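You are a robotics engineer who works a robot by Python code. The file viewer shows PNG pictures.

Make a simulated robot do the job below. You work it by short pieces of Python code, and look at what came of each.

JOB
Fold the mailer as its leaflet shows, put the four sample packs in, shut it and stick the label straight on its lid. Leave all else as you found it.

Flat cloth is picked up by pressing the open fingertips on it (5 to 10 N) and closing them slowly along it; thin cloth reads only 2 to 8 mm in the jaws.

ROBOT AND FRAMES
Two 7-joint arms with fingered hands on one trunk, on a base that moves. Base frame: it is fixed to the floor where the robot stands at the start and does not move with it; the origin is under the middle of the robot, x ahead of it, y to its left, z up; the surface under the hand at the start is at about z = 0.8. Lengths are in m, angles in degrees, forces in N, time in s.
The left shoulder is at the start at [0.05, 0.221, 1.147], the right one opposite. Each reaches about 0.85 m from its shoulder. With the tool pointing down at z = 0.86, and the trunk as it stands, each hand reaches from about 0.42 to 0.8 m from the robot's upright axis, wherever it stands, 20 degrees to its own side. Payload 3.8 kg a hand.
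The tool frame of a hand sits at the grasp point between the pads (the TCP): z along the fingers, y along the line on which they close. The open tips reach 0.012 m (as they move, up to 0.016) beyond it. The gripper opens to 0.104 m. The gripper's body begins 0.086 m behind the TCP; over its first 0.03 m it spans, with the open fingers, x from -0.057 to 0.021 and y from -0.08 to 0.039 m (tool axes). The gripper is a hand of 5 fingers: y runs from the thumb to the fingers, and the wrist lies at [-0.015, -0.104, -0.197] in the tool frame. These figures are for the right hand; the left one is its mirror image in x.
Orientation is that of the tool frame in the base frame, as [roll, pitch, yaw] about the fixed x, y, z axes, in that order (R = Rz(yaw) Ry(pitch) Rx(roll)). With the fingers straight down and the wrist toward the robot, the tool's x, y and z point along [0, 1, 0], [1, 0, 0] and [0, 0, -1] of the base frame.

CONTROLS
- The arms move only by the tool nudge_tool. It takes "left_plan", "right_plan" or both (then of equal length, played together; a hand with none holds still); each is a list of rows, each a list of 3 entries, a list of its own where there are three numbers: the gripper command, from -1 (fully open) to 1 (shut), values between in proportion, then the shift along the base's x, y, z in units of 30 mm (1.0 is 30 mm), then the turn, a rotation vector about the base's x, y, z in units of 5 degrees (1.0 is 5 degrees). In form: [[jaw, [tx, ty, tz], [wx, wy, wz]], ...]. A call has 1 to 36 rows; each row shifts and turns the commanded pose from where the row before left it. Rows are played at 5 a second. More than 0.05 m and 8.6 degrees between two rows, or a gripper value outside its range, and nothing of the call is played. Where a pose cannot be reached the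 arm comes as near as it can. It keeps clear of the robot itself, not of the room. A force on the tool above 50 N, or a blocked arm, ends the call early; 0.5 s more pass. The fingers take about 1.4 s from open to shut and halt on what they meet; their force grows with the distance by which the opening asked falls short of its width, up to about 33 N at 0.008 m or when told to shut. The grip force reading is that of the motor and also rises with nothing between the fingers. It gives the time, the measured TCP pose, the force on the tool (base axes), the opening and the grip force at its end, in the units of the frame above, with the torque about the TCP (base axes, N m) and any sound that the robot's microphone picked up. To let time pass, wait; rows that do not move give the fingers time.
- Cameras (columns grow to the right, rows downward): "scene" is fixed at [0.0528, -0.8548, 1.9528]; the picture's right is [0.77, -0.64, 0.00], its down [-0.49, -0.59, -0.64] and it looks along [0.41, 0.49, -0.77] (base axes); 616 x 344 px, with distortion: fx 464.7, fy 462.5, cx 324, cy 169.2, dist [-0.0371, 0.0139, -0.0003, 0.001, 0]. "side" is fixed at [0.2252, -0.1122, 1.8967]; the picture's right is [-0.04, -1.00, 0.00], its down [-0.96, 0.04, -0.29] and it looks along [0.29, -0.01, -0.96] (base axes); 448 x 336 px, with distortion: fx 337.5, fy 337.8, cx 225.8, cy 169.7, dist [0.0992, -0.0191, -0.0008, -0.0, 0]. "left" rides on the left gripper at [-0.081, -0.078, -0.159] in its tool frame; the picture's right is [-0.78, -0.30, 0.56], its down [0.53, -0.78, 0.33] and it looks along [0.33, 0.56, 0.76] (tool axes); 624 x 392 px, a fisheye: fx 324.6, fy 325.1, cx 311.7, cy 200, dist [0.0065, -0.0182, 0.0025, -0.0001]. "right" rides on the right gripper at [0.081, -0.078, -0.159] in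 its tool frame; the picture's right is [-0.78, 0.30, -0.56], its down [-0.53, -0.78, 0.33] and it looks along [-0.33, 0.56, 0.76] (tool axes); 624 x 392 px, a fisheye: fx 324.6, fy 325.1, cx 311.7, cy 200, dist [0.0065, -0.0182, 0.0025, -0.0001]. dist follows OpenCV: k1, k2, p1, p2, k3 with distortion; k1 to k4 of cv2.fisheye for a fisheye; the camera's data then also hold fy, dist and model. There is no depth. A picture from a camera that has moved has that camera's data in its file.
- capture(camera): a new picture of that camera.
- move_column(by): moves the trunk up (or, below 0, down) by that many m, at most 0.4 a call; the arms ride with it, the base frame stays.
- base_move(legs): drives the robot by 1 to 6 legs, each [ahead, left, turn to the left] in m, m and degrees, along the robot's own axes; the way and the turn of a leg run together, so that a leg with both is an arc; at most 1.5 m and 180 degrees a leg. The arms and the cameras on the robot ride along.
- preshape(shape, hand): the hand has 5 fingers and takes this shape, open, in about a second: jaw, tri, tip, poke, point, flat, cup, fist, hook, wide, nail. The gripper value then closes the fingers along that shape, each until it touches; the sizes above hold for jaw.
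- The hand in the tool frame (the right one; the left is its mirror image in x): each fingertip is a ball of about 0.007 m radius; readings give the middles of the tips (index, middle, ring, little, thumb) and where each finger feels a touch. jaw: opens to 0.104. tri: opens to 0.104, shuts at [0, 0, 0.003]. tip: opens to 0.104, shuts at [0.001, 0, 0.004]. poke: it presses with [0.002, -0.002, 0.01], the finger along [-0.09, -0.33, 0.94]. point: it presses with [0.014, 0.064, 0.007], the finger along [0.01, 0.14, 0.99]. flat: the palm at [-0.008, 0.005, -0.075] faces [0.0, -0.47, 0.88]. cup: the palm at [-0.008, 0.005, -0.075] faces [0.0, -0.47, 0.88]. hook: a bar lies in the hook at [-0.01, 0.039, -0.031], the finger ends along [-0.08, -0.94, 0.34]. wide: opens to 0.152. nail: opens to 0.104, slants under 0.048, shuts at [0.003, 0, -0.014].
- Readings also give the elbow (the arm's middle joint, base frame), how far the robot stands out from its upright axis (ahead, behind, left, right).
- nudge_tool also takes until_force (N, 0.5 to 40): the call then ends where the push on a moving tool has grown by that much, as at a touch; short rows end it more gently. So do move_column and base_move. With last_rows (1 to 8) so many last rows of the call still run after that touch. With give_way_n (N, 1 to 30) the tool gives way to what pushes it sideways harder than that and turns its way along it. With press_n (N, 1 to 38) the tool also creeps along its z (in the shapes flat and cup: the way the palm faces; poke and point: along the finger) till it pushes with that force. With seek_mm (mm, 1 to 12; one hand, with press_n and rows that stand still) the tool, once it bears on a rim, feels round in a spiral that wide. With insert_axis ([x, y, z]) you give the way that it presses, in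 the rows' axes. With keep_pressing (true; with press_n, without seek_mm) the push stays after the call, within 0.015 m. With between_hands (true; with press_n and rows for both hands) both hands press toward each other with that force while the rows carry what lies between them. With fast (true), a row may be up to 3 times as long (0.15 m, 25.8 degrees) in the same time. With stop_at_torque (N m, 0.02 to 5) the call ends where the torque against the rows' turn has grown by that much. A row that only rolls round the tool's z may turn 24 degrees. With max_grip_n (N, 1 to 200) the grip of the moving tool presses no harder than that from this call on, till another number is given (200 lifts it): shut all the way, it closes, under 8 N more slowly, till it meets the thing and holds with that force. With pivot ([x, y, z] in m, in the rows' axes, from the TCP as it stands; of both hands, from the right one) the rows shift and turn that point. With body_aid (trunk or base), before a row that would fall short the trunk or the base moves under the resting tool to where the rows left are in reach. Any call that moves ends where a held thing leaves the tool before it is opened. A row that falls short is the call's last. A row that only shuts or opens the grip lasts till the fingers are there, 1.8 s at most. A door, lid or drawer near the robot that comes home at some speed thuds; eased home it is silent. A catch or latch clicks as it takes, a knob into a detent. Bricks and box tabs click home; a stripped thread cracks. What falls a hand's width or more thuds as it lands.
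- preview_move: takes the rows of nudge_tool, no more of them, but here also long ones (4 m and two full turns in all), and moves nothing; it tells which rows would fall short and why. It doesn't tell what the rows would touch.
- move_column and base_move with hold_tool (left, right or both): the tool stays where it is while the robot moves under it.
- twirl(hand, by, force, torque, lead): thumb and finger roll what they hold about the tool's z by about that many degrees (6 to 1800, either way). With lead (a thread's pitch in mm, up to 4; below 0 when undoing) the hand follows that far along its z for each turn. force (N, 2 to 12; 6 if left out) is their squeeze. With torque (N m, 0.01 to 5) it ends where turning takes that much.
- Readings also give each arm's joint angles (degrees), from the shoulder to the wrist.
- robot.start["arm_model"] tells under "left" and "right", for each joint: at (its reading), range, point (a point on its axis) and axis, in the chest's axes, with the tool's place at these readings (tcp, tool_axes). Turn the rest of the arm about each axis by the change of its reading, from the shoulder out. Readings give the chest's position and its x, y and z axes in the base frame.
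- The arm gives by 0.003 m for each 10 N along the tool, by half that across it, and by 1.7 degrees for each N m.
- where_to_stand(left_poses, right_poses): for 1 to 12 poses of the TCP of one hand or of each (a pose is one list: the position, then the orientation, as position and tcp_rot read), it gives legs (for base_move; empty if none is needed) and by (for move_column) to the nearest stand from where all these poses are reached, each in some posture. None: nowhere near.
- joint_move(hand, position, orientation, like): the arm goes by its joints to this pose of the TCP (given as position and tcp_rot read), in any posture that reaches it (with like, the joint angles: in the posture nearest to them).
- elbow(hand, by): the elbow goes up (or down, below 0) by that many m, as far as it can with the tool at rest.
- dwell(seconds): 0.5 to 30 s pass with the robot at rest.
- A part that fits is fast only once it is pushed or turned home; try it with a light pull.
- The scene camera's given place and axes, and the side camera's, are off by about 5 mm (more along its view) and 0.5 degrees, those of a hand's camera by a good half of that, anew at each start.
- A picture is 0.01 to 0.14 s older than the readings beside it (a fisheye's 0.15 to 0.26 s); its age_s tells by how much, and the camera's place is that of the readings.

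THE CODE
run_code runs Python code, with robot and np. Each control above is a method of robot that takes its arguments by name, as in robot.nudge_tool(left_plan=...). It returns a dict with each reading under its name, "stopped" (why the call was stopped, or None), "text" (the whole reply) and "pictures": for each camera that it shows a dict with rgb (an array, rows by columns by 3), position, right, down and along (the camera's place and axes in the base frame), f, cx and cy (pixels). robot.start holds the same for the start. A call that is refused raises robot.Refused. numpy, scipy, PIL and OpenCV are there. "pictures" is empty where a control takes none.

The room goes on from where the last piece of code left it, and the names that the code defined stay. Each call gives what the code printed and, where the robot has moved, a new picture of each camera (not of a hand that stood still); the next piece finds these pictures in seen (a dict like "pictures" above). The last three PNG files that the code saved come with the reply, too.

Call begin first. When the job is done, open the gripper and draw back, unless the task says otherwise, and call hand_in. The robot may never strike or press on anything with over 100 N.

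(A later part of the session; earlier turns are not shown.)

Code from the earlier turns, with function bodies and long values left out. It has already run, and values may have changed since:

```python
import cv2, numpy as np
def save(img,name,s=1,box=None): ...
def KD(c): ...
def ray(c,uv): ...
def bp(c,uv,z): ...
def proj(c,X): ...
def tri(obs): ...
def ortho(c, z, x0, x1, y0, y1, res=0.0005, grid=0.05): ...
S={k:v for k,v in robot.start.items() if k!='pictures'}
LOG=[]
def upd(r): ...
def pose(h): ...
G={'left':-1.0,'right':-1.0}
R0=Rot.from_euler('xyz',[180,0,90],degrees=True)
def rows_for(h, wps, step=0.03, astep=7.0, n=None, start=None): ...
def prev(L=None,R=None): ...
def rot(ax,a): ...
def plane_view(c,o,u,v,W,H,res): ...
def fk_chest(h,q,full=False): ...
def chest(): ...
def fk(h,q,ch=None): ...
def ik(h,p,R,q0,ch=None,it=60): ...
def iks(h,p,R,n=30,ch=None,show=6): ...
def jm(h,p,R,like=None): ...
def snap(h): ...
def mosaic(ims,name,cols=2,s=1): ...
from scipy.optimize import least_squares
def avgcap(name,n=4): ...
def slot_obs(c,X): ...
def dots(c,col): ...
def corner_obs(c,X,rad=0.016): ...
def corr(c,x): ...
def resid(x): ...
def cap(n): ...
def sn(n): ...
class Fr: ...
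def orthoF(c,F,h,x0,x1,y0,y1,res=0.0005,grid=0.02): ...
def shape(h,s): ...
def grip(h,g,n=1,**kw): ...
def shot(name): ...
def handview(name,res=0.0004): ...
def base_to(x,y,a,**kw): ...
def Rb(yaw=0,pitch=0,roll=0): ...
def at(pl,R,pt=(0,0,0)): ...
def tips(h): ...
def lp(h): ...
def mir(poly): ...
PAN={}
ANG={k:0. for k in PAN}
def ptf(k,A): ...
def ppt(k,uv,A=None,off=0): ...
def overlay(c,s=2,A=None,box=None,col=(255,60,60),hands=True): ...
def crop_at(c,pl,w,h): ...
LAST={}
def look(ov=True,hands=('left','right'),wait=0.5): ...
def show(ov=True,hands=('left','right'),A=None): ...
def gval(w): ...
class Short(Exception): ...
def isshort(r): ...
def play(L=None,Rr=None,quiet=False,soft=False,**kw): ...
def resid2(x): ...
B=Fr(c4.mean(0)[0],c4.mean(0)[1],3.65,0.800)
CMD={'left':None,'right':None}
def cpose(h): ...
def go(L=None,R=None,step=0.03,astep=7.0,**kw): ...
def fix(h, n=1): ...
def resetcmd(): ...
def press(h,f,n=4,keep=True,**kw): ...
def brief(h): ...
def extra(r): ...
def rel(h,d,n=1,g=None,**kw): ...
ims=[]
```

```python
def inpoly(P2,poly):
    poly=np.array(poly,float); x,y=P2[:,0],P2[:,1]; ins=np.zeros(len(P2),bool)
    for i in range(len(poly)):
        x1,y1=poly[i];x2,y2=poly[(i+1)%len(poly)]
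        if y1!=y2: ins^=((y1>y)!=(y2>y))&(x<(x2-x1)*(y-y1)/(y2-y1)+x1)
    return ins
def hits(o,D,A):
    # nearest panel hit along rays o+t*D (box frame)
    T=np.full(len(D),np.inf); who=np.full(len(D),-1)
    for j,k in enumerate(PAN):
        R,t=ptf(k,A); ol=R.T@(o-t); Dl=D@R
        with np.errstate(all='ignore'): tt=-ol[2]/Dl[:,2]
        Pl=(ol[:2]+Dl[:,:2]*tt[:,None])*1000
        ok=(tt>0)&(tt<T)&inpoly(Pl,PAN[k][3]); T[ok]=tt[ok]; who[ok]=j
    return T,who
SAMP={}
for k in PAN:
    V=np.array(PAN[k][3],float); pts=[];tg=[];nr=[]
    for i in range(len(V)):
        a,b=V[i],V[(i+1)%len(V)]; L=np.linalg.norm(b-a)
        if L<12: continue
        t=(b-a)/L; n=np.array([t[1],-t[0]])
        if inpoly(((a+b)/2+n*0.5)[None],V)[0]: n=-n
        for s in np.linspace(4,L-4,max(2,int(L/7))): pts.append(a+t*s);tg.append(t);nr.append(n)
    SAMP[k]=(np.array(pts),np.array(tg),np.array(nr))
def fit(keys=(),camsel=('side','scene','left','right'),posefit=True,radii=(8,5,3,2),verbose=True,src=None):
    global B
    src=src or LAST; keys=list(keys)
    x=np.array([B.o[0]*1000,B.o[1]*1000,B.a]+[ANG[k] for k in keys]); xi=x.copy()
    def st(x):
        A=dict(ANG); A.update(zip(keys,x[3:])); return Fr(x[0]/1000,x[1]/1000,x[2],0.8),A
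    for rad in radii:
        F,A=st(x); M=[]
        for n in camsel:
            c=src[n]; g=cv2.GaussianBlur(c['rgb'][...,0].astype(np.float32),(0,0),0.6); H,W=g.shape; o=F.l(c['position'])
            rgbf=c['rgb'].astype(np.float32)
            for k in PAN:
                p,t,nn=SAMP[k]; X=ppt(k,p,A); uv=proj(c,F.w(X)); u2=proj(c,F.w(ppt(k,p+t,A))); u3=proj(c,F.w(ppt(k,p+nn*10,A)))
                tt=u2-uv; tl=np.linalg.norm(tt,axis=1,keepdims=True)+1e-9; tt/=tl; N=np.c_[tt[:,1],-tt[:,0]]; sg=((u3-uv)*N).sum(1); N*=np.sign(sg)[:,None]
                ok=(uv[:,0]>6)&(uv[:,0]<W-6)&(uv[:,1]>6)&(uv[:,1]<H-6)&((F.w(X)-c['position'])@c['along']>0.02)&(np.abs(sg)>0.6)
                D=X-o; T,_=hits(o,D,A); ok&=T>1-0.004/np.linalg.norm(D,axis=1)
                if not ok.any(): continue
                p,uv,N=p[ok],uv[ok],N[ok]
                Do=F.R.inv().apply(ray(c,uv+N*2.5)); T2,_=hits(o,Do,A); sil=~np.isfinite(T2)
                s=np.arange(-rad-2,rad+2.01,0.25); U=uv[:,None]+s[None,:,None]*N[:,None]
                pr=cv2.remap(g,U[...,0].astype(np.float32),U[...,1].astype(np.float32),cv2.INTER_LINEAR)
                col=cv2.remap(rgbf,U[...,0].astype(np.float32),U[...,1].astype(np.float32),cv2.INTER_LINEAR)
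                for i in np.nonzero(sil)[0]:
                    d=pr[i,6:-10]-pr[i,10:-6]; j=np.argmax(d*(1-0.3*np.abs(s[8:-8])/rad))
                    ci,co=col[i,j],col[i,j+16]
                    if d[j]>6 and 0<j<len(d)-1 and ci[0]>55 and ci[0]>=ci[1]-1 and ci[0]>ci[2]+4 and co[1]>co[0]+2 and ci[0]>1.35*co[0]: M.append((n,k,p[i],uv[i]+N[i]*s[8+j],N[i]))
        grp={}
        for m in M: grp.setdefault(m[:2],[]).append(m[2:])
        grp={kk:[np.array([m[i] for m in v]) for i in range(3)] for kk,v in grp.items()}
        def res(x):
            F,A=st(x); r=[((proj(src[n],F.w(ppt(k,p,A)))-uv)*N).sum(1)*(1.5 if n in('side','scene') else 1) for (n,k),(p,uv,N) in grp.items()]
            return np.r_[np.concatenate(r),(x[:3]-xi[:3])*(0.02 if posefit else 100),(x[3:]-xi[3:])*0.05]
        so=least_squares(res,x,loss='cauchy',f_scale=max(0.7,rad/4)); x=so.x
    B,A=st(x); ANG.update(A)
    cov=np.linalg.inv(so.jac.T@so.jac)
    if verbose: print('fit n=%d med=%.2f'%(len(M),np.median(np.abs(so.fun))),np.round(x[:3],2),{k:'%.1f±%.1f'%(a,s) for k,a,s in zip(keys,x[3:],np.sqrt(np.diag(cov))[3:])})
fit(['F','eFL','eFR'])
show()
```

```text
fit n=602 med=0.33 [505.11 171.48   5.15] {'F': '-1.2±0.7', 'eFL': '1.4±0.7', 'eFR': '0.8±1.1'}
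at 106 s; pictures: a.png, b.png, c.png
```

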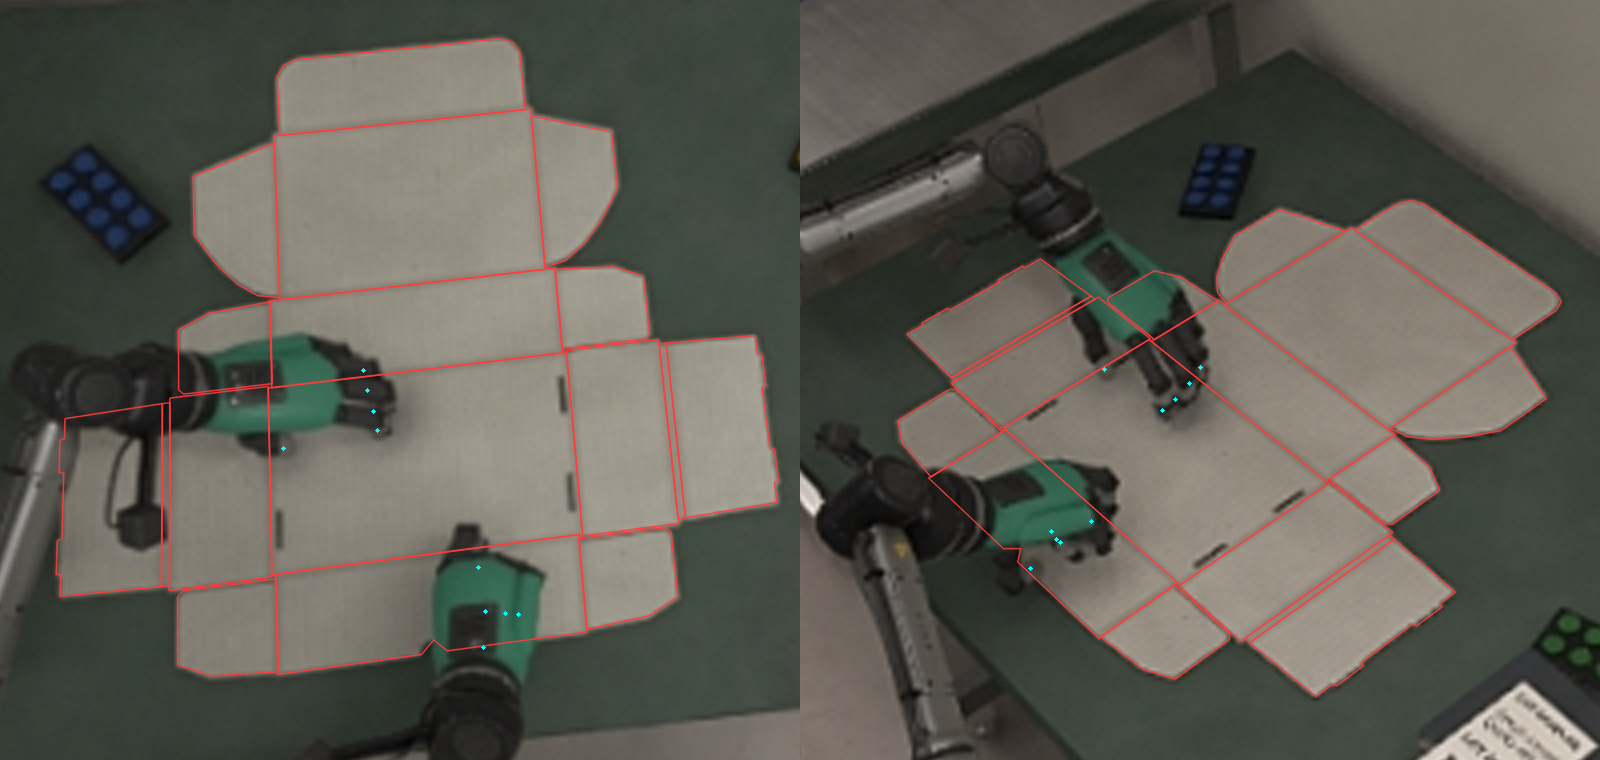

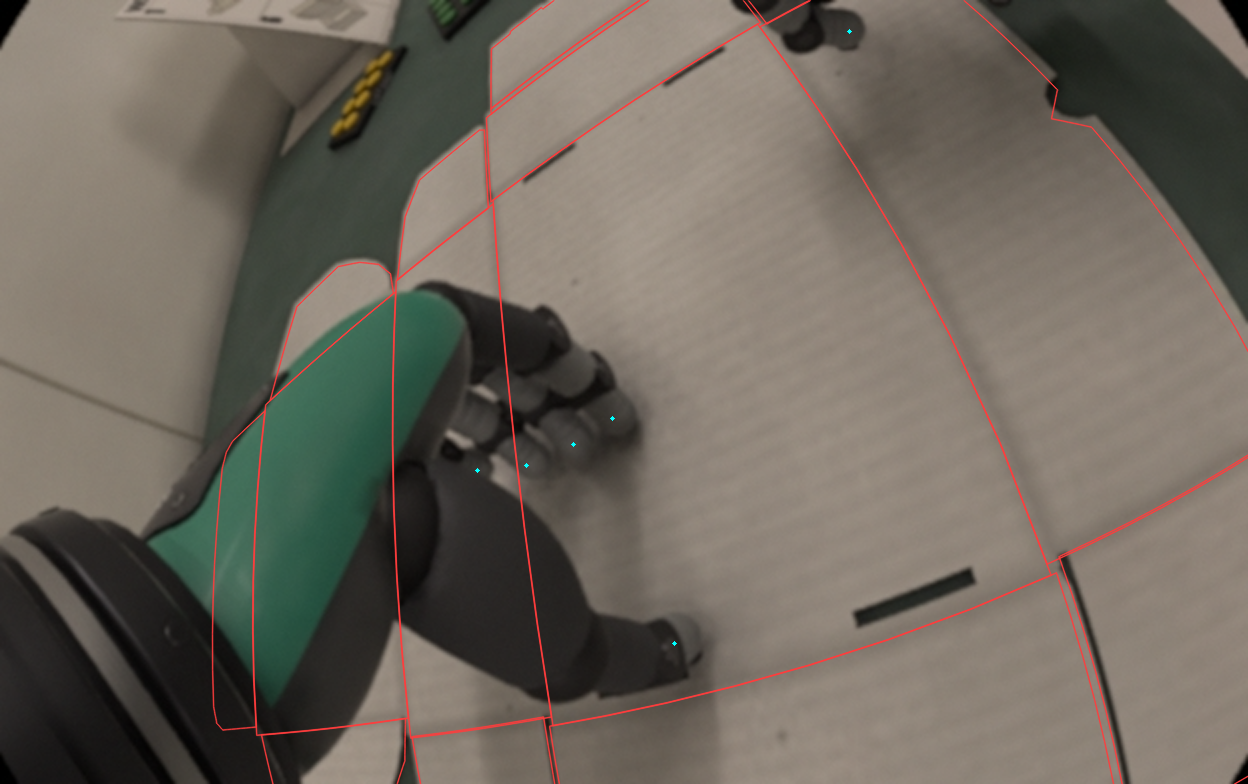

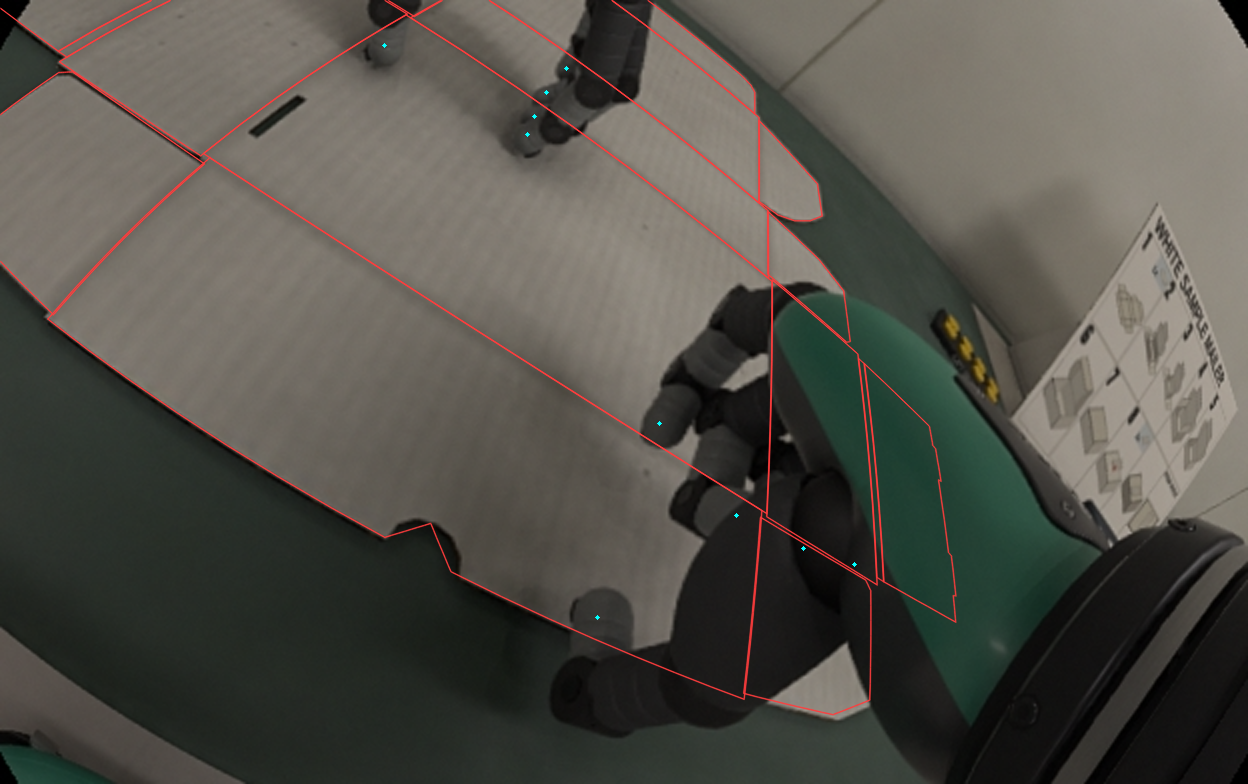

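```python
ANG.update(F=0,eFL=0,eFR=0)
resetcmd()
go(R=[(pose('right')[0]+[0,0,0.08],None,None)],quiet=True)
go(L=[(pose('left')[0]+[0,0,0.10],None,None)],quiet=True)
CAMT={'right':np.array([0.081,-0.078,-0.159]),'left':np.array([-0.081,-0.078,-0.159])}
RL=Rb(-20); RR=Rb(46,55)
tgt=np.array([0.02,0.13,0.20]); az=np.radians(70)
cpos=tgt-0.10*np.array([np.cos(az),np.sin(az),0])
pr=at(cpos,RR,CAMT['right']); pl_=at(tgt,RL,[0,0,-0.012])
print(B.l(pr),B.l(pl_))
go(L=[(pl_+[0,0.04,0],RL,None)]); shape('left','nail'); grip('left',0.1,quiet=True)
prev(R=[(pr-B.R.apply([0.03,0.08,0]),RR,None),(pr,RR,None)])
```

```text
[0.1656 0.1056 0.1727] [0.02  0.13  0.188]
  L loc=[ 20.9 172.4 180. ] ypr=[-19.8  -0.3  -0.6] F=[-0.4  0.   0.3] T=[0.01, -0.04, 0.0] open=0.0598 gf=0.1 q=[ 47  27 -20 107  38 -95  12]
     idx [ 53.5 154.7 175.6] thb [-15.1 185.  177.4] touch {}
left nail 0.1018 [[-0.0002, 0.0566, 0.0023], [0.0092, -0.0041, -0.0418], [0.0255, -0.0066, -0.0499], [0.036, -0.0085, -0.0576], [0.0001, -0.0593, 0.0017]]
every row is in reach
right fingertips at the last pose, as now bent (base frame): [[0.664, 0.296, 1.006], [0.642, 0.254, 0.997], [0.649, 0.237, 0.999], [0.654, 0.225, 1.002], [0.641, 0.268, 0.957]]
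at 113 s; pictures: scene, right, left, side
```

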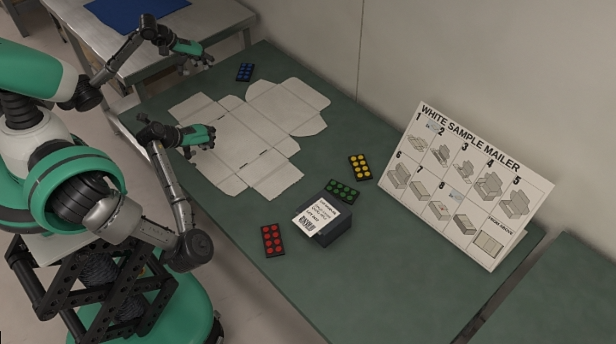

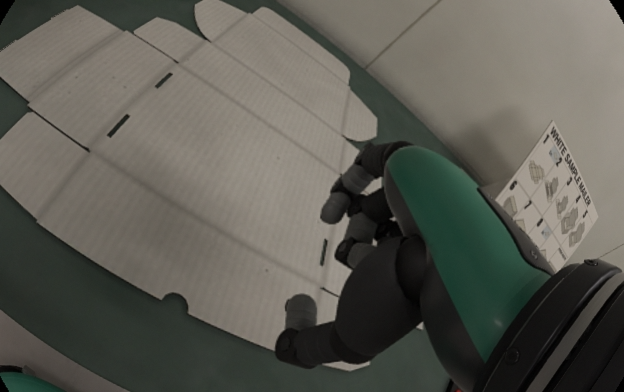

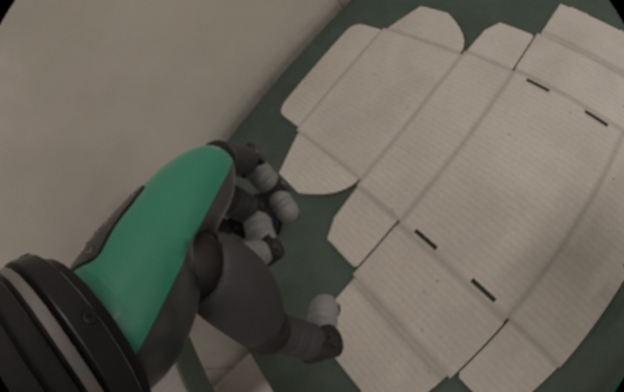

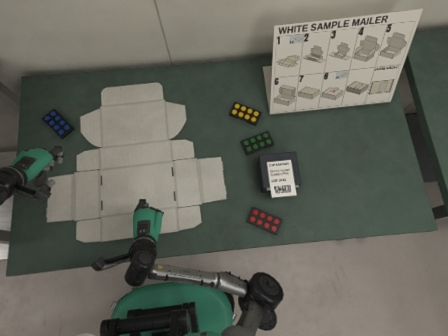

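```python
go(R=[(at([-0.05,-0.10,0.16],Rb()),None,None),(pr-B.R.apply([0.03,0.08,0]),RR,None),(pr,RR,None)])
go(L=[(pl_+[0,0,0.015],RL,None)])
NV=[]
def nailview(res=0.00012):
    upd(robot.dwell(seconds=0.5)); c=cap('right'); p,R=pose('left')
    o=p+R.apply([0,-0.075,-0.04]); im=np.ascontiguousarray(plane_view(c,o,R.apply([0,1,0]),R.apply([0,0,1]),0.15,0.06,res))
    im=np.clip(im.astype(float)*1.8,0,255).astype(np.uint8)
    for y in np.arange(-0.07,0.075,0.01):
        for z in np.arange(-0.04,0.02,0.01): cv2.drawMarker(im,(int((y+0.075)/res),int((z+0.04)/res)),(255,0,0) if abs(y)>1e-6 and abs(z)>1e-6 else (255,255,0),cv2.MARKER_CROSS,4,1)
    for t in (S['left_fingertips'][0],S['left_fingertips'][4]): cv2.circle(im,(int((t[1]+0.075)/res),int((t[2]+0.04)/res)),3,(0,255,255),-1)
    print(S['left_opening'],S['left_fingertips'][0],S['left_fingertips'][4])
    NV.append(im)
nailview()
grip('left',gval(0.062),quiet=True); nailview()
grip('left',gval(0.03),quiet=True); nailview()
mosaic(NV,'a.png',1)
```

```text
R loc=[167.1 103.  172.2] ypr=[45.7 55.2 -0. ] F=[-0.8  0.2 -0.8] T=[0.0, -0.02, 0.02] open=0.0463 gf=0.1 q=[ 73  16 -77  61  46   9  20]
     idx [170.7 107.7 204.3] thb [145.6  82.1 154.3] touch {}
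  L loc=[ 18.7 130.3 194.3] ypr=[-19.9  -0.4  -0.4] F=[-0.4 -0.1 -0.5] T=[0.0, -0.01, 0.02] open=0.0463 gf=0.0 q=[ 51  23 -24 106  35 -98  16]
     idx [ 46.  119.8 208.1] thb [-11.1 139.9 209.5] touch {}
0.0463 [-0.0007, 0.0292, -0.014] [-0.0012, -0.0314, -0.015]
0.062 [-0.0002, 0.0386, -0.0027] [0.0005, -0.038, -0.005]
0.0303 [-0.0027, 0.0217, -0.0138] [-0.0023, -0.0226, -0.0154]
at 122 s; pictures: scene, right, left, side, a.png
```

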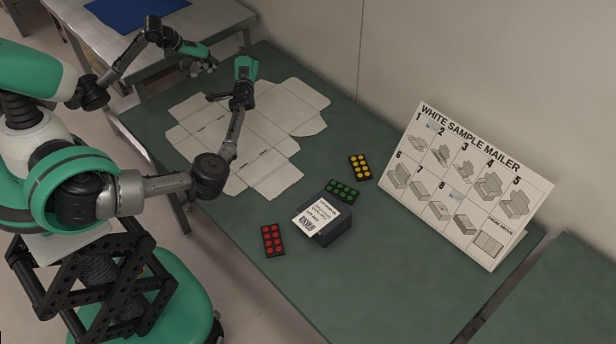

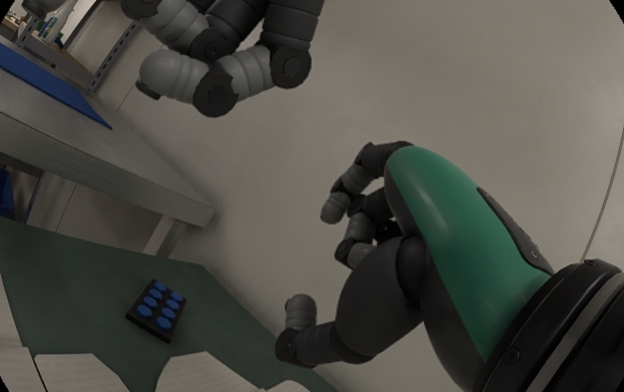

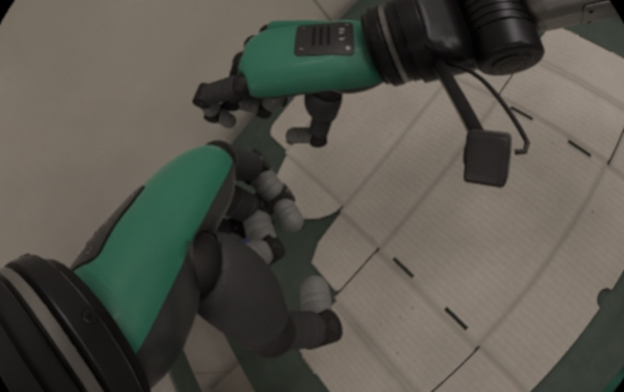

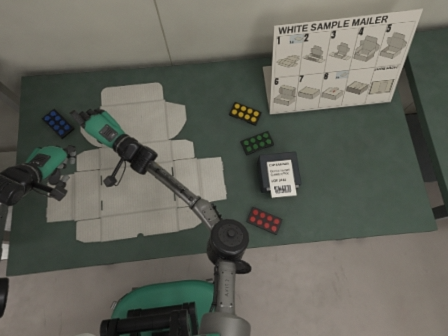

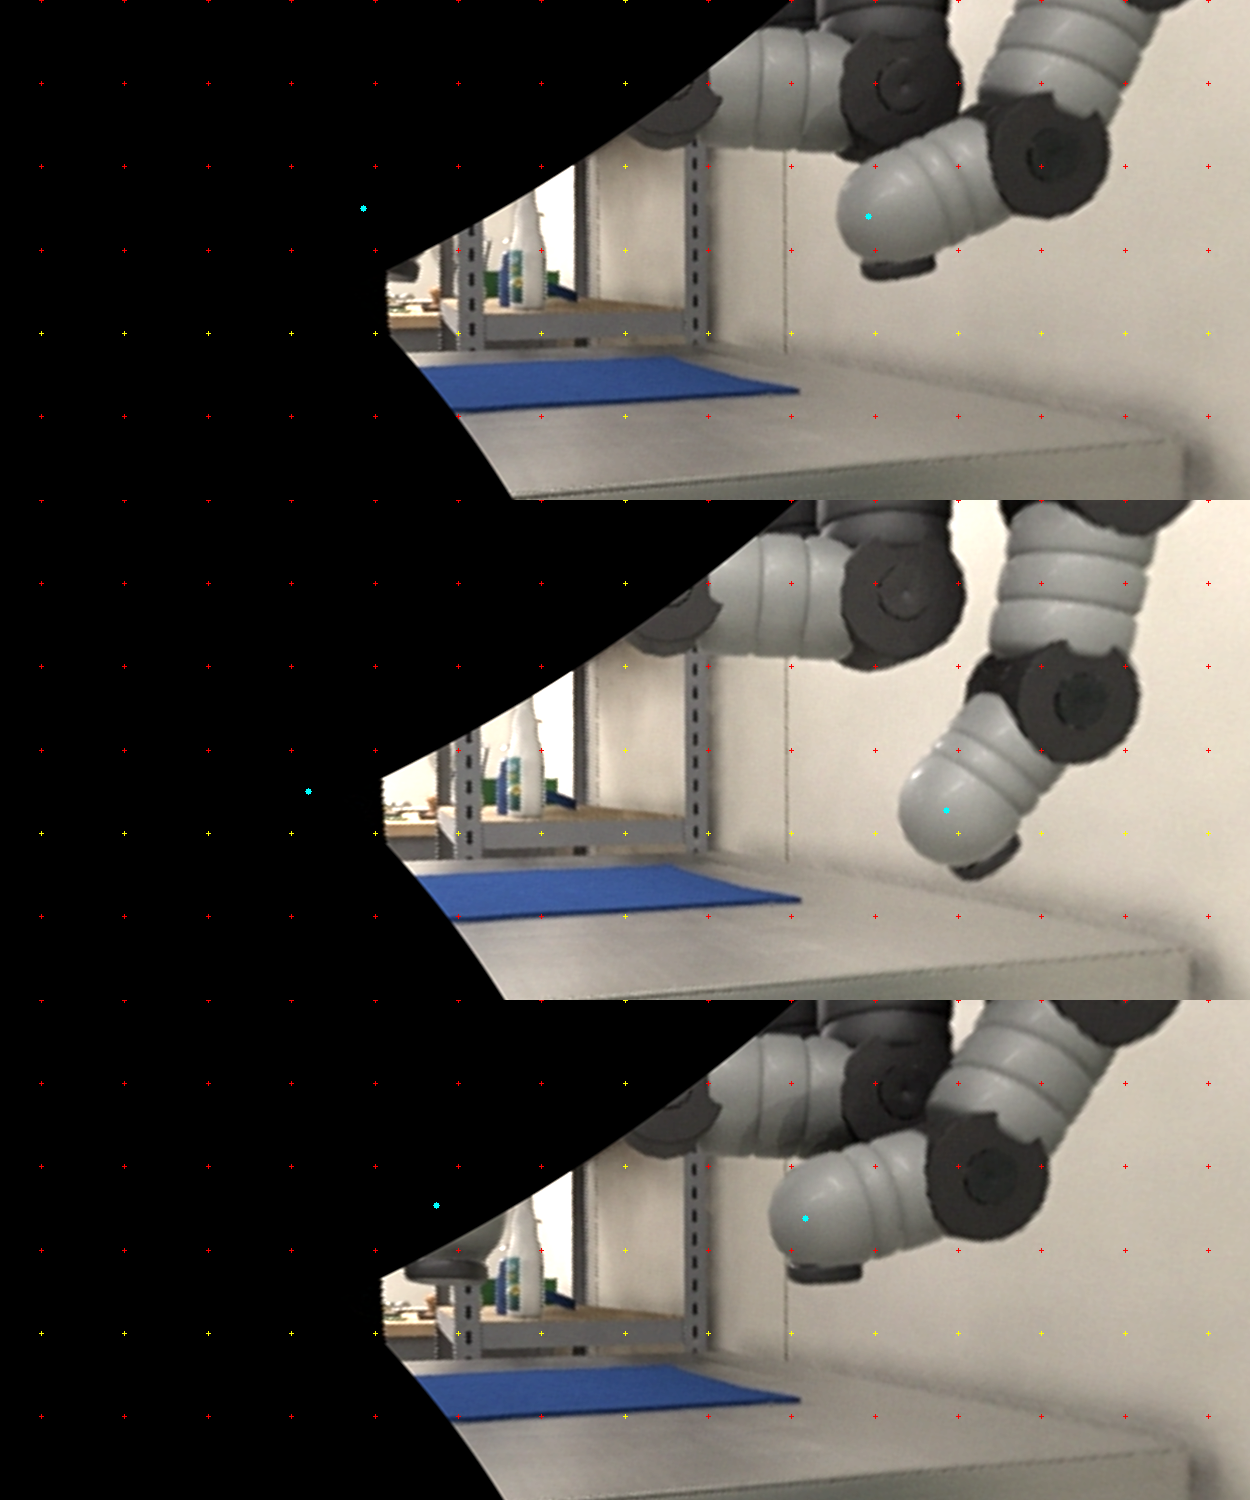

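```python
go(R=[(pr-B.R.apply([0.03,0.10,0]),RR,None),(at([-0.10,-0.10,0.14],Rb()),Rb(),None)],quiet=True)
shape('left','jaw')
RL=Rb(-80)
def touch_down(h,f=2,depth=0.04,step=0.002):
    p,Q=cpose(h); return go(**{h[0].upper():[(p-[0,0,depth],None,None)]},step=step,until_force=f,quiet=True)
def hold(h,pl,R,f=20,w=0.06,over=0.10):
    K=h[0].upper()
    go(**{K:[(at([pl[0],pl[1],over],R),R,gval(w)),(at([pl[0],pl[1],0.024],R),R,None)]},quiet=True)
    touch_down(h,3,0.02,0.003); press(h,f,8)
hold('left',[0.03,0.05],RL,20)
TH=np.array([0,-0.034,-0.010])
def probe(h,pl,R,w,fi=4):
    K=h[0].upper()
    go(**{K:[(at([pl[0],pl[1],0.024],R,TH),R,gval(w))]},quiet=True); grip(h,G[h],2,quiet=True)
    ft=np.array(S[h+'_fingertips'][fi])
    go(**{K:[(at([pl[0],pl[1],0.016],R,ft),R,None)]},quiet=True)
    touch_down(h,2,0.014,0.001)
    press(h,3,3,keep=False,quiet=True)
    out=[]
    for i in range(4):
        r=upd(robot.dwell(seconds=0.5)); tc=(r.get(h+'_touch') or [None]*5)[fi]
        if tc is not None: out.append(np.r_[B.R.inv().apply(pose(h)[1].apply(np.array(tc)-S[h+'_fingertips'][fi])),tips(h)[fi][2],tips(h)[4-fi][2]]*1000)
    print(w,S[h+'_opening'],S[h+'_fingertips'][fi],np.round(np.mean(out,0),1) if out else None,len(out),S[h+'_contact_force'])
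    CMD[h]=None; go(**{K:[(pose(h)[0]+[0,0,0.012],None,None)]},quiet=True)
for w,pit in((0.050,6),(0.054,6),(0.058,6),(0.062,6)):
    probe('right',[-0.185,-0.03],Rb(0,pit),w)
```

```text
left jaw 0.0975 [[-0.0055, 0.058, 0.0028], [0.0105, 0.0539, 0.0054], [0.0277, 0.0512, 0.0021], [0.0432, 0.0473, -0.0143], [-0.0009, -0.0563, 0.0023]]
  STOPPED stopped in row 3 (left hand): the force on the tool changed by as much as was asked; the c
  L loc=[29.3 49.9 13.8] ypr=[-80.2   0.1  -0.3] F=[-1.6  2.  21.2] T=[-0.06, 0.02, -0.03] open=0.0587 gf=0.0 q=[ 51  14 -33  69  62 -79 -54]
     idx [29.1 13.9 10. ] thb [23.3 87.4 10.6] touch {'i': [26, 10, 2], 'm': [45, 17, 4], 'T': [18, 90, 3]}
  STOPPED stopped in row 9 (right hand): the force on the tool changed by as much as was asked; the 
0.05 0.0496 [0.001, -0.0331, -0.0137] [ 6.  -3.6 -7.8  8.3 14.8] 4 [0.5, 0.0, 2.3]
  STOPPED stopped in row 8 (right hand): the force on the tool changed by as much as was asked; the 
0.054 0.0539 [0.0004, -0.0354, -0.0097] [ 5.2 -3.7 -8.4  8.  13.8] 4 [1.1, -0.8, 3.6]
  STOPPED stopped in row 7 (right hand): the force on the tool changed by as much as was asked; the 
0.058 0.0581 [-0.0007, -0.0374, -0.0067] [ 3.3 -2.7 -8.7  9.4 15.8] 4 [0.5, -0.2, 5.0]
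  STOPPED stopped in row 6 (right hand): the force on the tool changed by as much as was asked; the 
0.062 0.062 [-0.0001, -0.0392, -0.0039] [ 1.5 -4.1 -9.2  8.8 16.3] 4 [0.7, 1.0, 3.3]
at 163 s; pictures: scene, right, left, side
```

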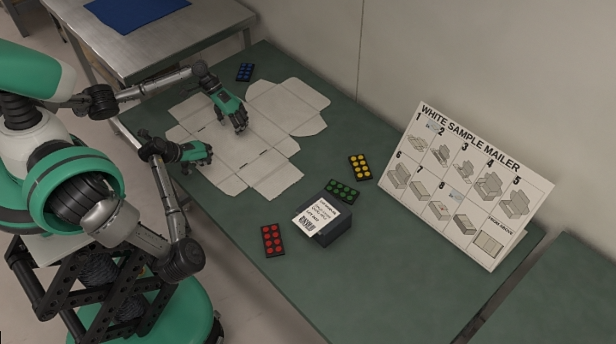

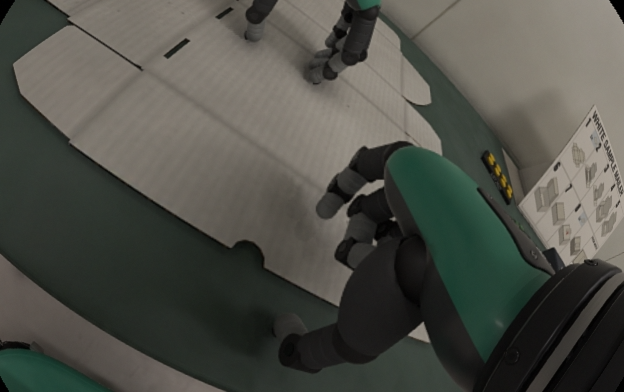

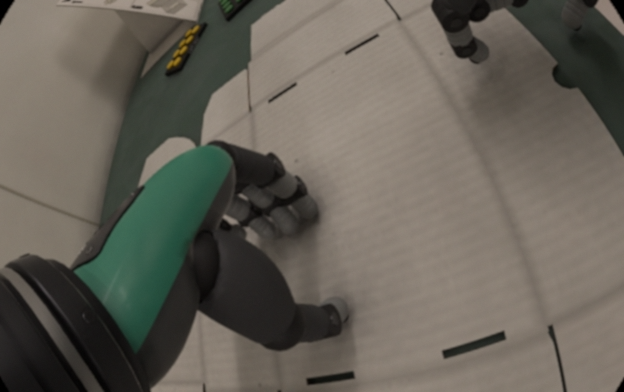

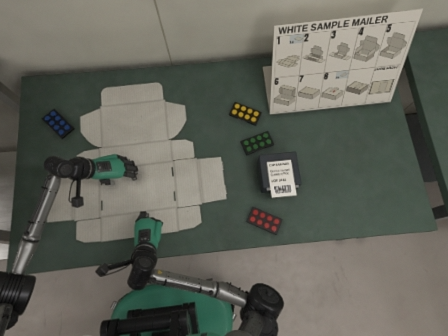

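```python
def Fl(h): return B.R.inv().apply(S[h+'_contact_force'])
def meanF(h):
    r=upd(robot.dwell(seconds=0.5)); return B.R.inv().apply(r.get(h+'_mean force',S[h+'_contact_force']))
def zoomthumb(h='right'):
    im=cap(h)['rgb']; im=im[170:390,170:400] if h=='right' else im[170:390,224:454]
    return np.clip(cv2.resize(im,None,fx=2.4,fy=2.4,interpolation=cv2.INTER_CUBIC)*1.5,0,255).astype(np.uint8)
RS=Rb(20,6); TH=np.array([0.001,-0.0331,-0.0137])
go(R=[(at([-0.175,-0.025,0.025],RS,TH),RS,gval(0.050))],quiet=True); grip('right',G['right'],2,quiet=True)
go(R=[(at([-0.172,-0.025,0.014],RS,TH),RS,None)],quiet=True)
touch_down('right',2,0.012,0.001); press('right',3,3,keep=False)
ims=[]
for i in range(7):
    r=rel('right',[0.0025,0,0],2,press_n=3)
    ims.append(zoomthumb())
    if Fl('right')[0]<-5.5: break
mosaic(ims[-6:],'a.png',3)
```

```text
STOPPED stopped in row 8 (right hand): the force on the tool changed by as much as was asked; the 
  R loc=[-138.4  -15.9   -2.2] ypr=[20.1  6.  -0.2] F=[-1.1 -0.6  3.7] T=[-0.06, 0.11, 0.0] open=0.0497 gf=0.1 q=[ 29  36 -58 126   7 -72  48]
     idx [-109.4   -3.8   13. ] thb [-169.9  -26.7    9. ] touch {'T': [-165, -27, 0]}
  R loc=[-138.7  -14.1   -2.9] ypr=[20.1  6.  -0.2] F=[-1.1 -0.   4.2] T=[-0.07, 0.05, -0.04] open=0.0499 gf=0.1 q=[ 29  36 -58 126   7 -72  48]
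     idx [-109.8   -1.9   12.3] thb [-171.3  -24.4    6. ] touch {'T': [-164, -26, -1]}
  R loc=[-135.5  -13.8   -1.3] ypr=[20.   6.  -0.2] F=[-1.  -0.2  3.8] T=[-0.04, 0.07, -0.05] open=0.0500 gf=0.1 q=[ 29  36 -58 125   7 -72  47]
     idx [-106.5   -1.7   13.9] thb [-168.1  -24.1    7.6] touch {'T': [-161, -26, 0]}
  R loc=[-132.2  -14.4   -1.4] ypr=[20.   5.9 -0.2] F=[-1.4 -0.3  4.5] T=[-0.04, 0.05, -0.01] open=0.0497 gf=0.0 q=[ 30  36 -58 125   8 -72  47]
     idx [-103.2   -2.3   13.7] thb [-164.7  -25.7    8.2] touch {'T': [-158, -27, 0]}
  R loc=[-130.6  -14.4   -0.9] ypr=[20.   5.8  0. ] F=[-3.8 -1.7  5.7] T=[-0.05, 0.16, -0.03] open=0.0504 gf=0.0 q=[ 30  36 -58 124   8 -72  47]
     idx [-101.6   -2.3   14.2] thb [-164.1  -24.5    8.4] touch {'T': [-158, -26, 1]}
  R loc=[-129.9  -15.7   -1.4] ypr=[20.   5.8  0. ] F=[-6.7 -1.   1.9] T=[-0.02, 0.02, -0.04] open=0.0500 gf=0.0 q=[ 30  35 -58 124   8 -72  47]
     idx [-100.9   -3.6   13.7] thb [-163.4  -25.8    7.9] touch {'T': [-158, -27, 1]}
at 172 s; pictures: scene, right, side, a.png
```

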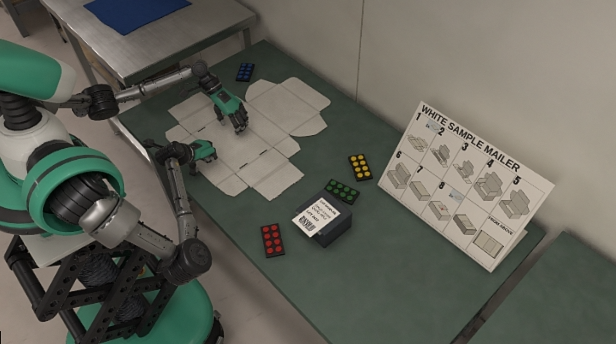

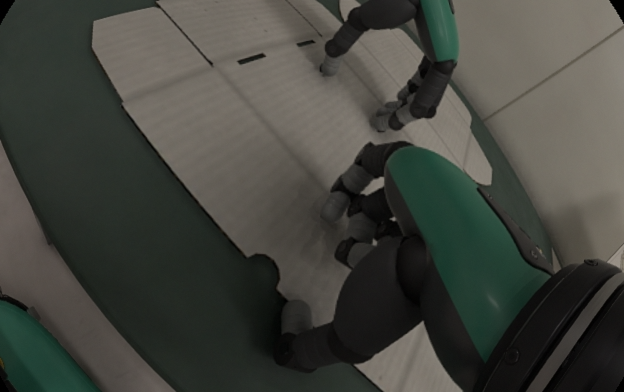

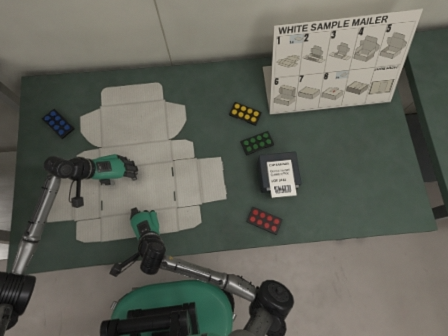

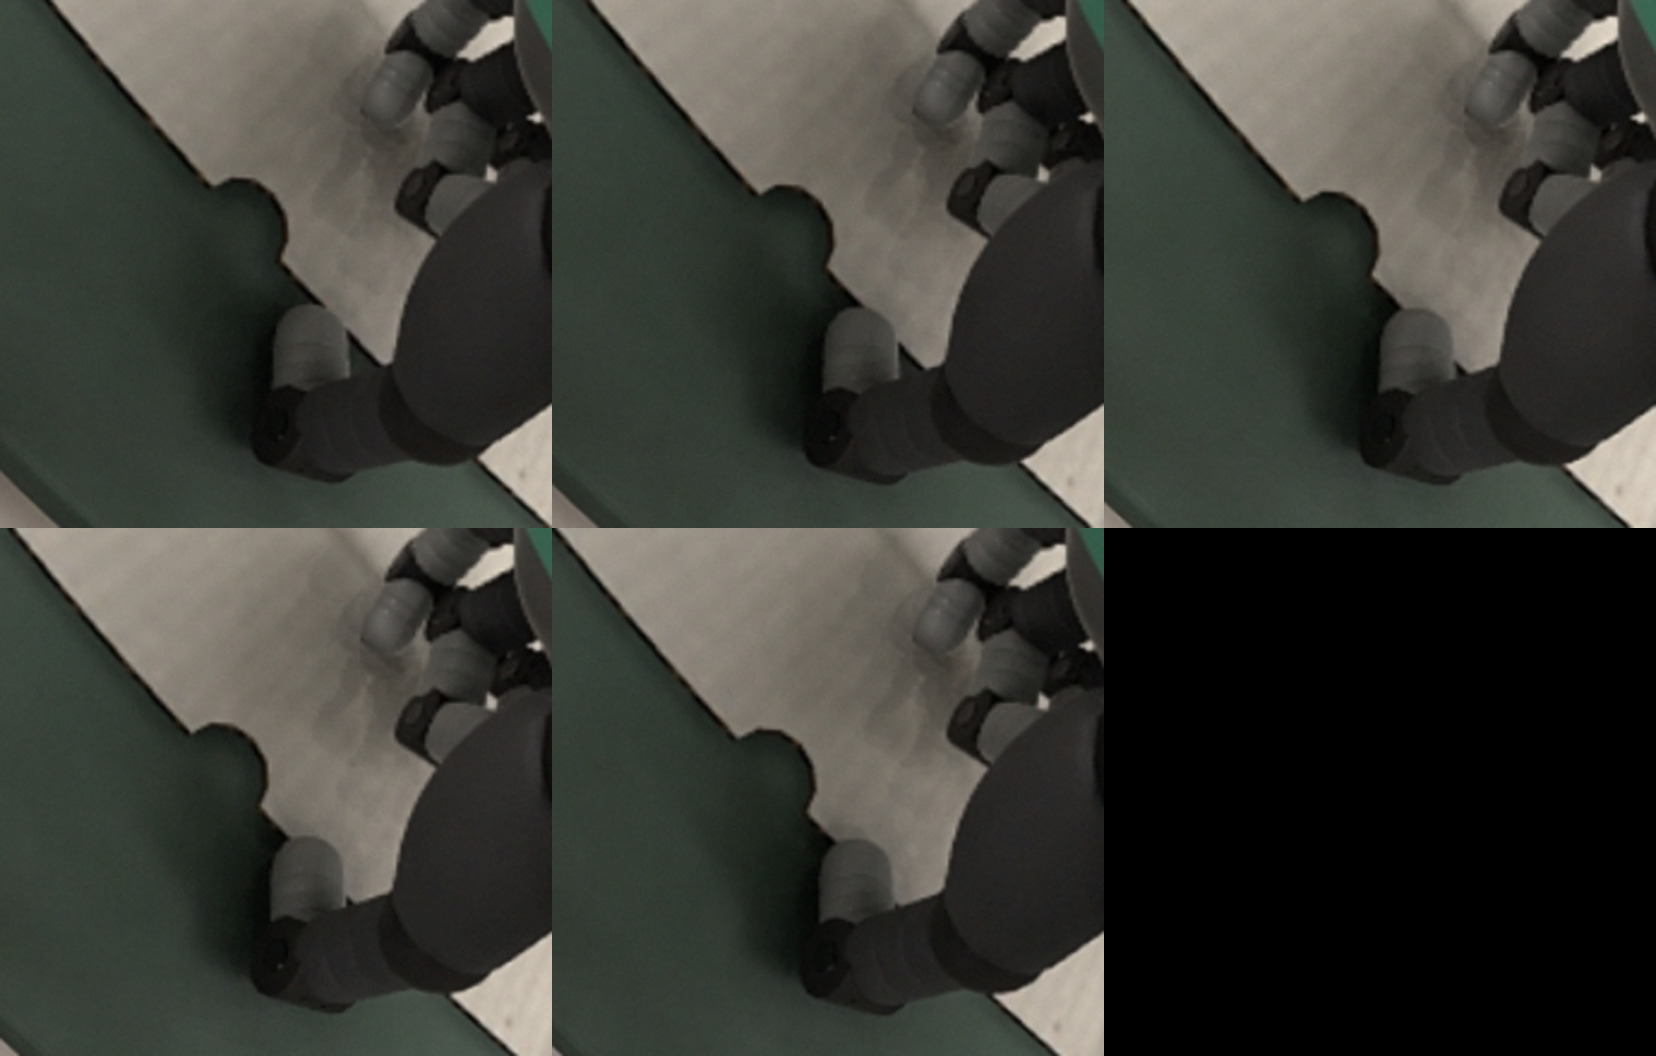

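```python
ims=[]
for i in range(7):
    F=meanF('right')
    du=np.clip((7+F[0])*0.0003,-0.001,0.001)
    r=rel('right',[du,0,0.002],2)
    ims.append(zoomthumb())
    if Fl('right')[0]>-2: break
mosaic(ims[-6:],'a.png',3)
```

```text
R loc=[-129.7  -14.7   -1.7] ypr=[19.9  5.7  0.1] F=[-7.4 -0.4  0.5] T=[0.01, -0.03, -0.05] open=0.0500 gf=0.1 q=[ 30  35 -58 124   8 -72  47]
     idx [-100.5   -2.7   13.3] thb [-161.9  -26.5    7.5] touch {'T': [-157, -26, 3]}
  R loc=[-129.7  -15.8    1.2] ypr=[19.9  5.7  0. ] F=[-6.2 -1.7 -1.1] T=[0.04, -0.03, -0.07] open=0.0498 gf=0.1 q=[ 30  35 -58 124   9 -73  47]
     idx [-100.6   -3.7   16.2] thb [-161.6  -26.3   11. ] touch {'T': [-157, -25, 5]}
  R loc=[-128.4  -14.3    3.4] ypr=[19.9  5.7  0. ] F=[-7.7 -2.  -1.1] T=[0.03, -0.03, -0.05] open=0.0497 gf=0.1 q=[ 30  35 -58 125   9 -73  46]
     idx [-99.3  -2.3  18.4] thb [-160.7  -26.5   13.9] touch {'T': [-156, -25, 8]}
  R loc=[-129.   -13.3    5.5] ypr=[20.1  6.  -0. ] F=[-6.3 -2.  -0.9] T=[0.03, -0.05, -0.04] open=0.0499 gf=0.1 q=[ 30  35 -57 125   9 -73  46]
     idx [-100.    -1.2   20.7] thb [-161.4  -25.6   15.8] touch {'T': [-157, -24, 10]}
  R loc=[-129.7  -15.5    6.4] ypr=[20.1  6.  -0. ] F=[-6.8  0.  -1.8] T=[0.0, -0.08, 0.01] open=0.0499 gf=0.0 q=[ 30  35 -57 125   9 -73  46]
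     idx [-100.7   -3.4   21.6] thb [-162.   -27.8   16.7] touch {'T': [-158, -28, 10]}
  R loc=[-129.6  -15.5    9.6] ypr=[20.   5.8  0.1] F=[-5.8 -1.2 -1.8] T=[0.0, -0.07, -0.02] open=0.0496 gf=0.0 q=[ 30  35 -57 126   9 -74  46]
     idx [-100.6   -3.4   24.7] thb [-161.9  -26.1   19.9] touch {'T': [-156, -25, 14]}
  R loc=[-127.9  -14.1   12.5] ypr=[20.1  5.9 -0.1] F=[-4.  -1.8 -2.3] T=[0.02, -0.1, 0.02] open=0.0500 gf=0.0 q=[ 31  35 -57 126  10 -74  46]
     idx [-98.9  -2.   27.6] thb [-159.7  -25.6   21.9] touch {'T': [-155, -24, 17]}
at 181 s; pictures: scene, right, side, a.png
```

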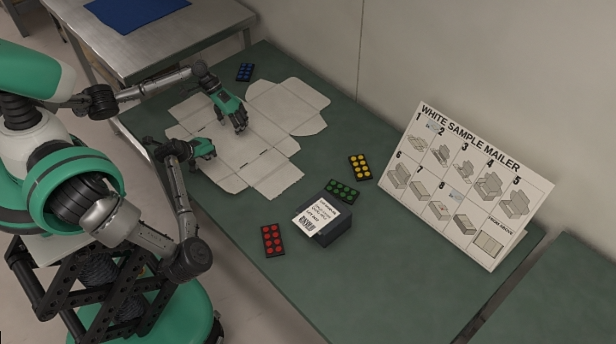

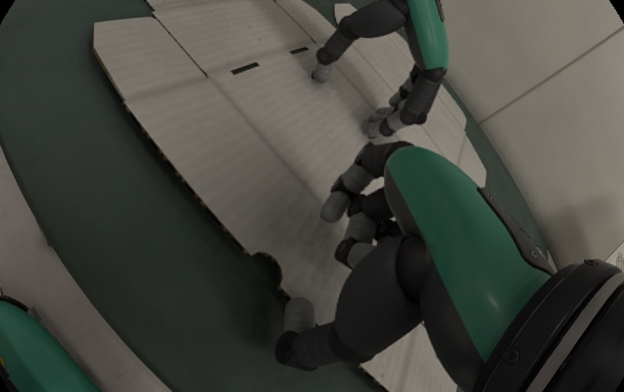

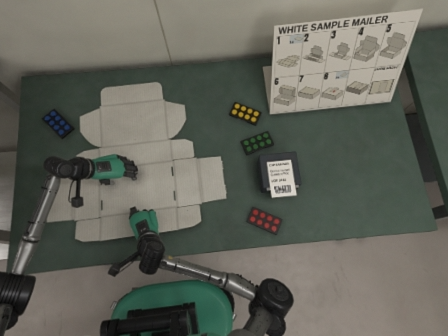

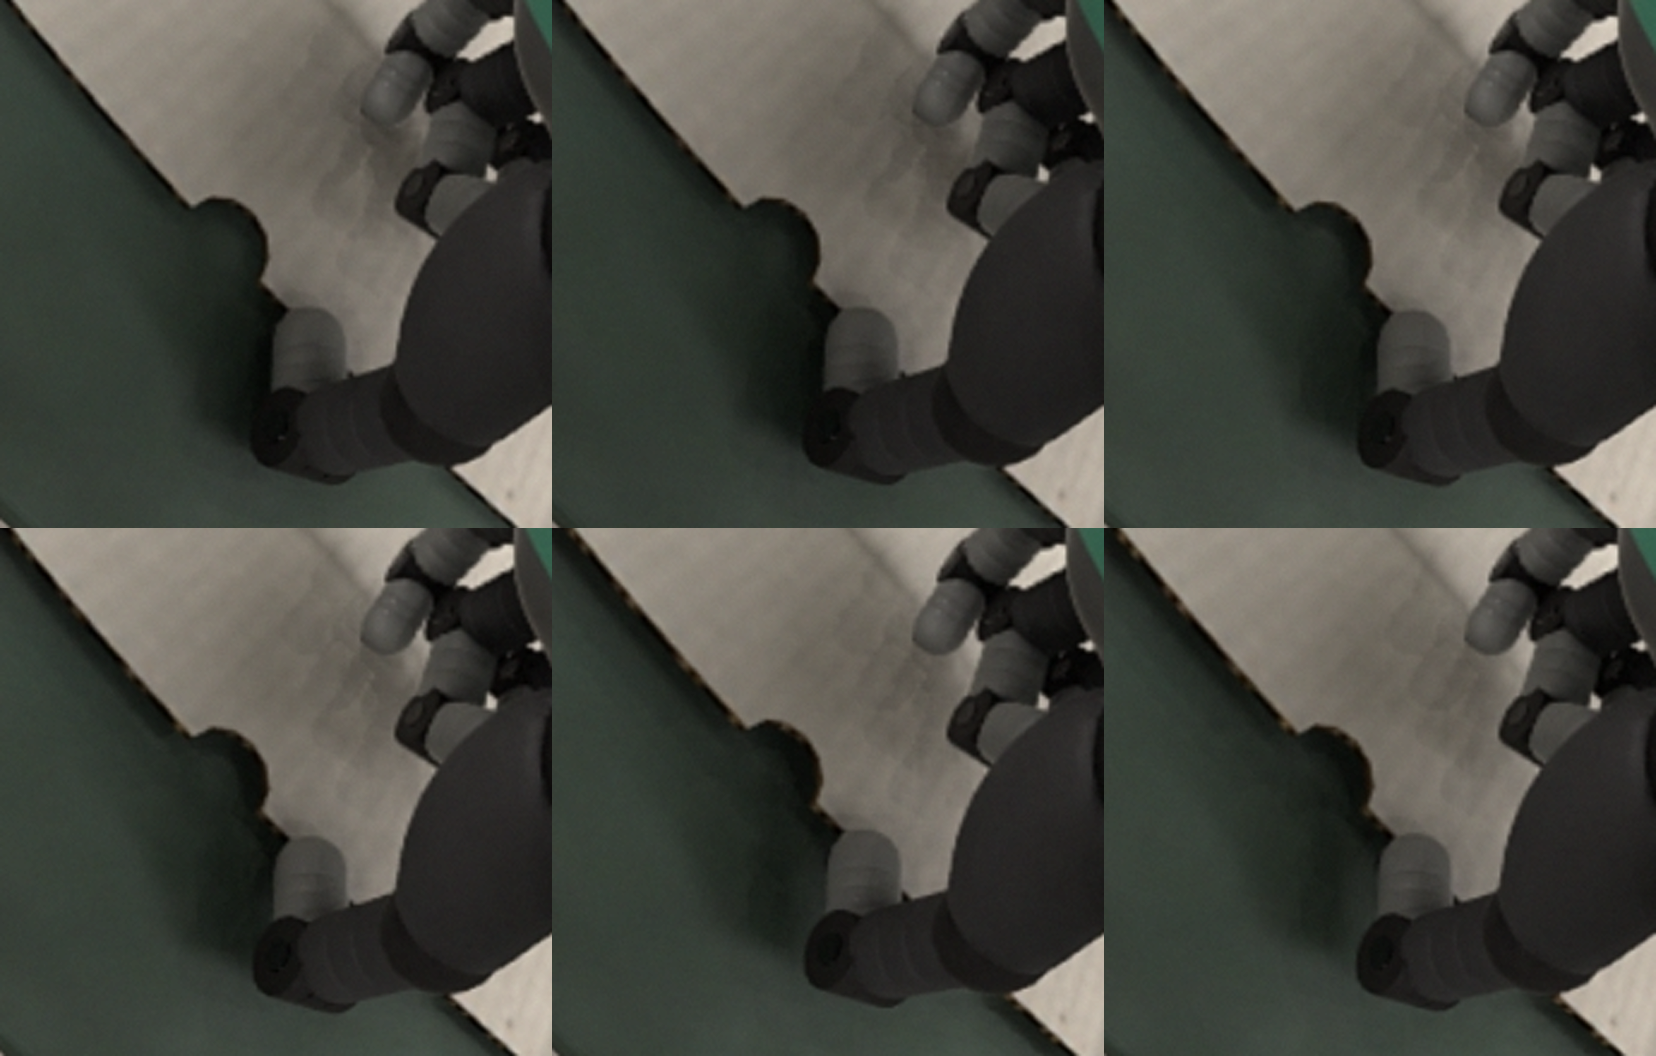

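```python
def arc_step(h,c0,ax,dth,pt,fr=5,follow=0.5,n=2,gain=0.0003,sense=None):
    # turn the point pt (tool frame) about the crease (c0, ax; box frame) by dth, keeping a push fr toward the crease
    ax=np.array(ax,float); c0=np.array(c0,float); p,Q=cpose(h); pm,Qm=pose(h)
    x=B.l(pm+Qm.apply(pt))-c0; x-=ax*(x@ax); er=x/np.linalg.norm(x); et=np.cross(ax,er)
    F=meanF(h); Fr_,Ft=F@er,-F@et
    d=rot(ax,dth).apply(x)-x-er*np.clip((fr-Fr_)*gain,-0.0015,0.0015)
    Q2=rot(B.R.apply(ax),dth*follow)*Q if follow else Q
    p2=p+Q.apply(pt)+B.R.apply(d)-Q2.apply(pt)
    go(**{h[0].upper():[(p2,Q2,None,n)]},quiet=True)
    th=np.degrees(np.arcsin(er[2]))
    print('th %.1f r %.1f Fr %.1f Ft %.1f'%(th,np.linalg.norm(x)*1000,Fr_,Ft))
    return th,Fr_,Ft
NL=TH+np.array([-0.002,0.005,0.006])
ims=[]
for i in range(14):
    th,a,b=arc_step('right',[-0.0785,0,0.001],[0,1,0],3,NL)
    if i%3==0: ims.append(zoomthumb())
    if b<0.7 or th>46: break
brief('right'); ANG['F']=th+3
look()
mosaic(ims[-6:],'b.png',3)
```

```text
th 12.1 r 77.8 Fr 2.6 Ft 2.4
th 14.9 r 77.2 Fr 3.9 Ft 3.4
th 17.0 r 78.2 Fr 5.8 Ft 4.0
th 21.2 r 77.7 Fr 5.4 Ft 4.2
th 22.5 r 77.0 Fr 6.8 Ft 3.9
th 26.2 r 78.5 Fr 3.6 Ft 3.9
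th 29.4 r 77.5 Fr 4.8 Ft 3.8
th 33.0 r 78.6 Fr 5.1 Ft 3.8
th 35.9 r 77.8 Fr 5.4 Ft 3.9
th 38.6 r 77.8 Fr 5.2 Ft 4.0
th 41.5 r 77.9 Fr 2.7 Ft 3.3
th 43.7 r 77.3 Fr 3.8 Ft 3.7
th 48.1 r 77.0 Fr 4.1 Ft 3.5
  R loc=[-102.8  -15.1   47.8] ypr=[ 20.4 -12.2   7. ] F=[-5.2  2.   2.7] T=[-0.02, -0.03, -0.03] open=0.0498 gf=0.1 q=[ 42  27 -49 113  37 -89  38]
     idx [-70.4  -3.1  52.5] thb [-130.7  -26.2   68.1] touch {'T': [-126, -26, 60]}
at 198 s; pictures: scene, right, side, a.png, c.png, b.png
```

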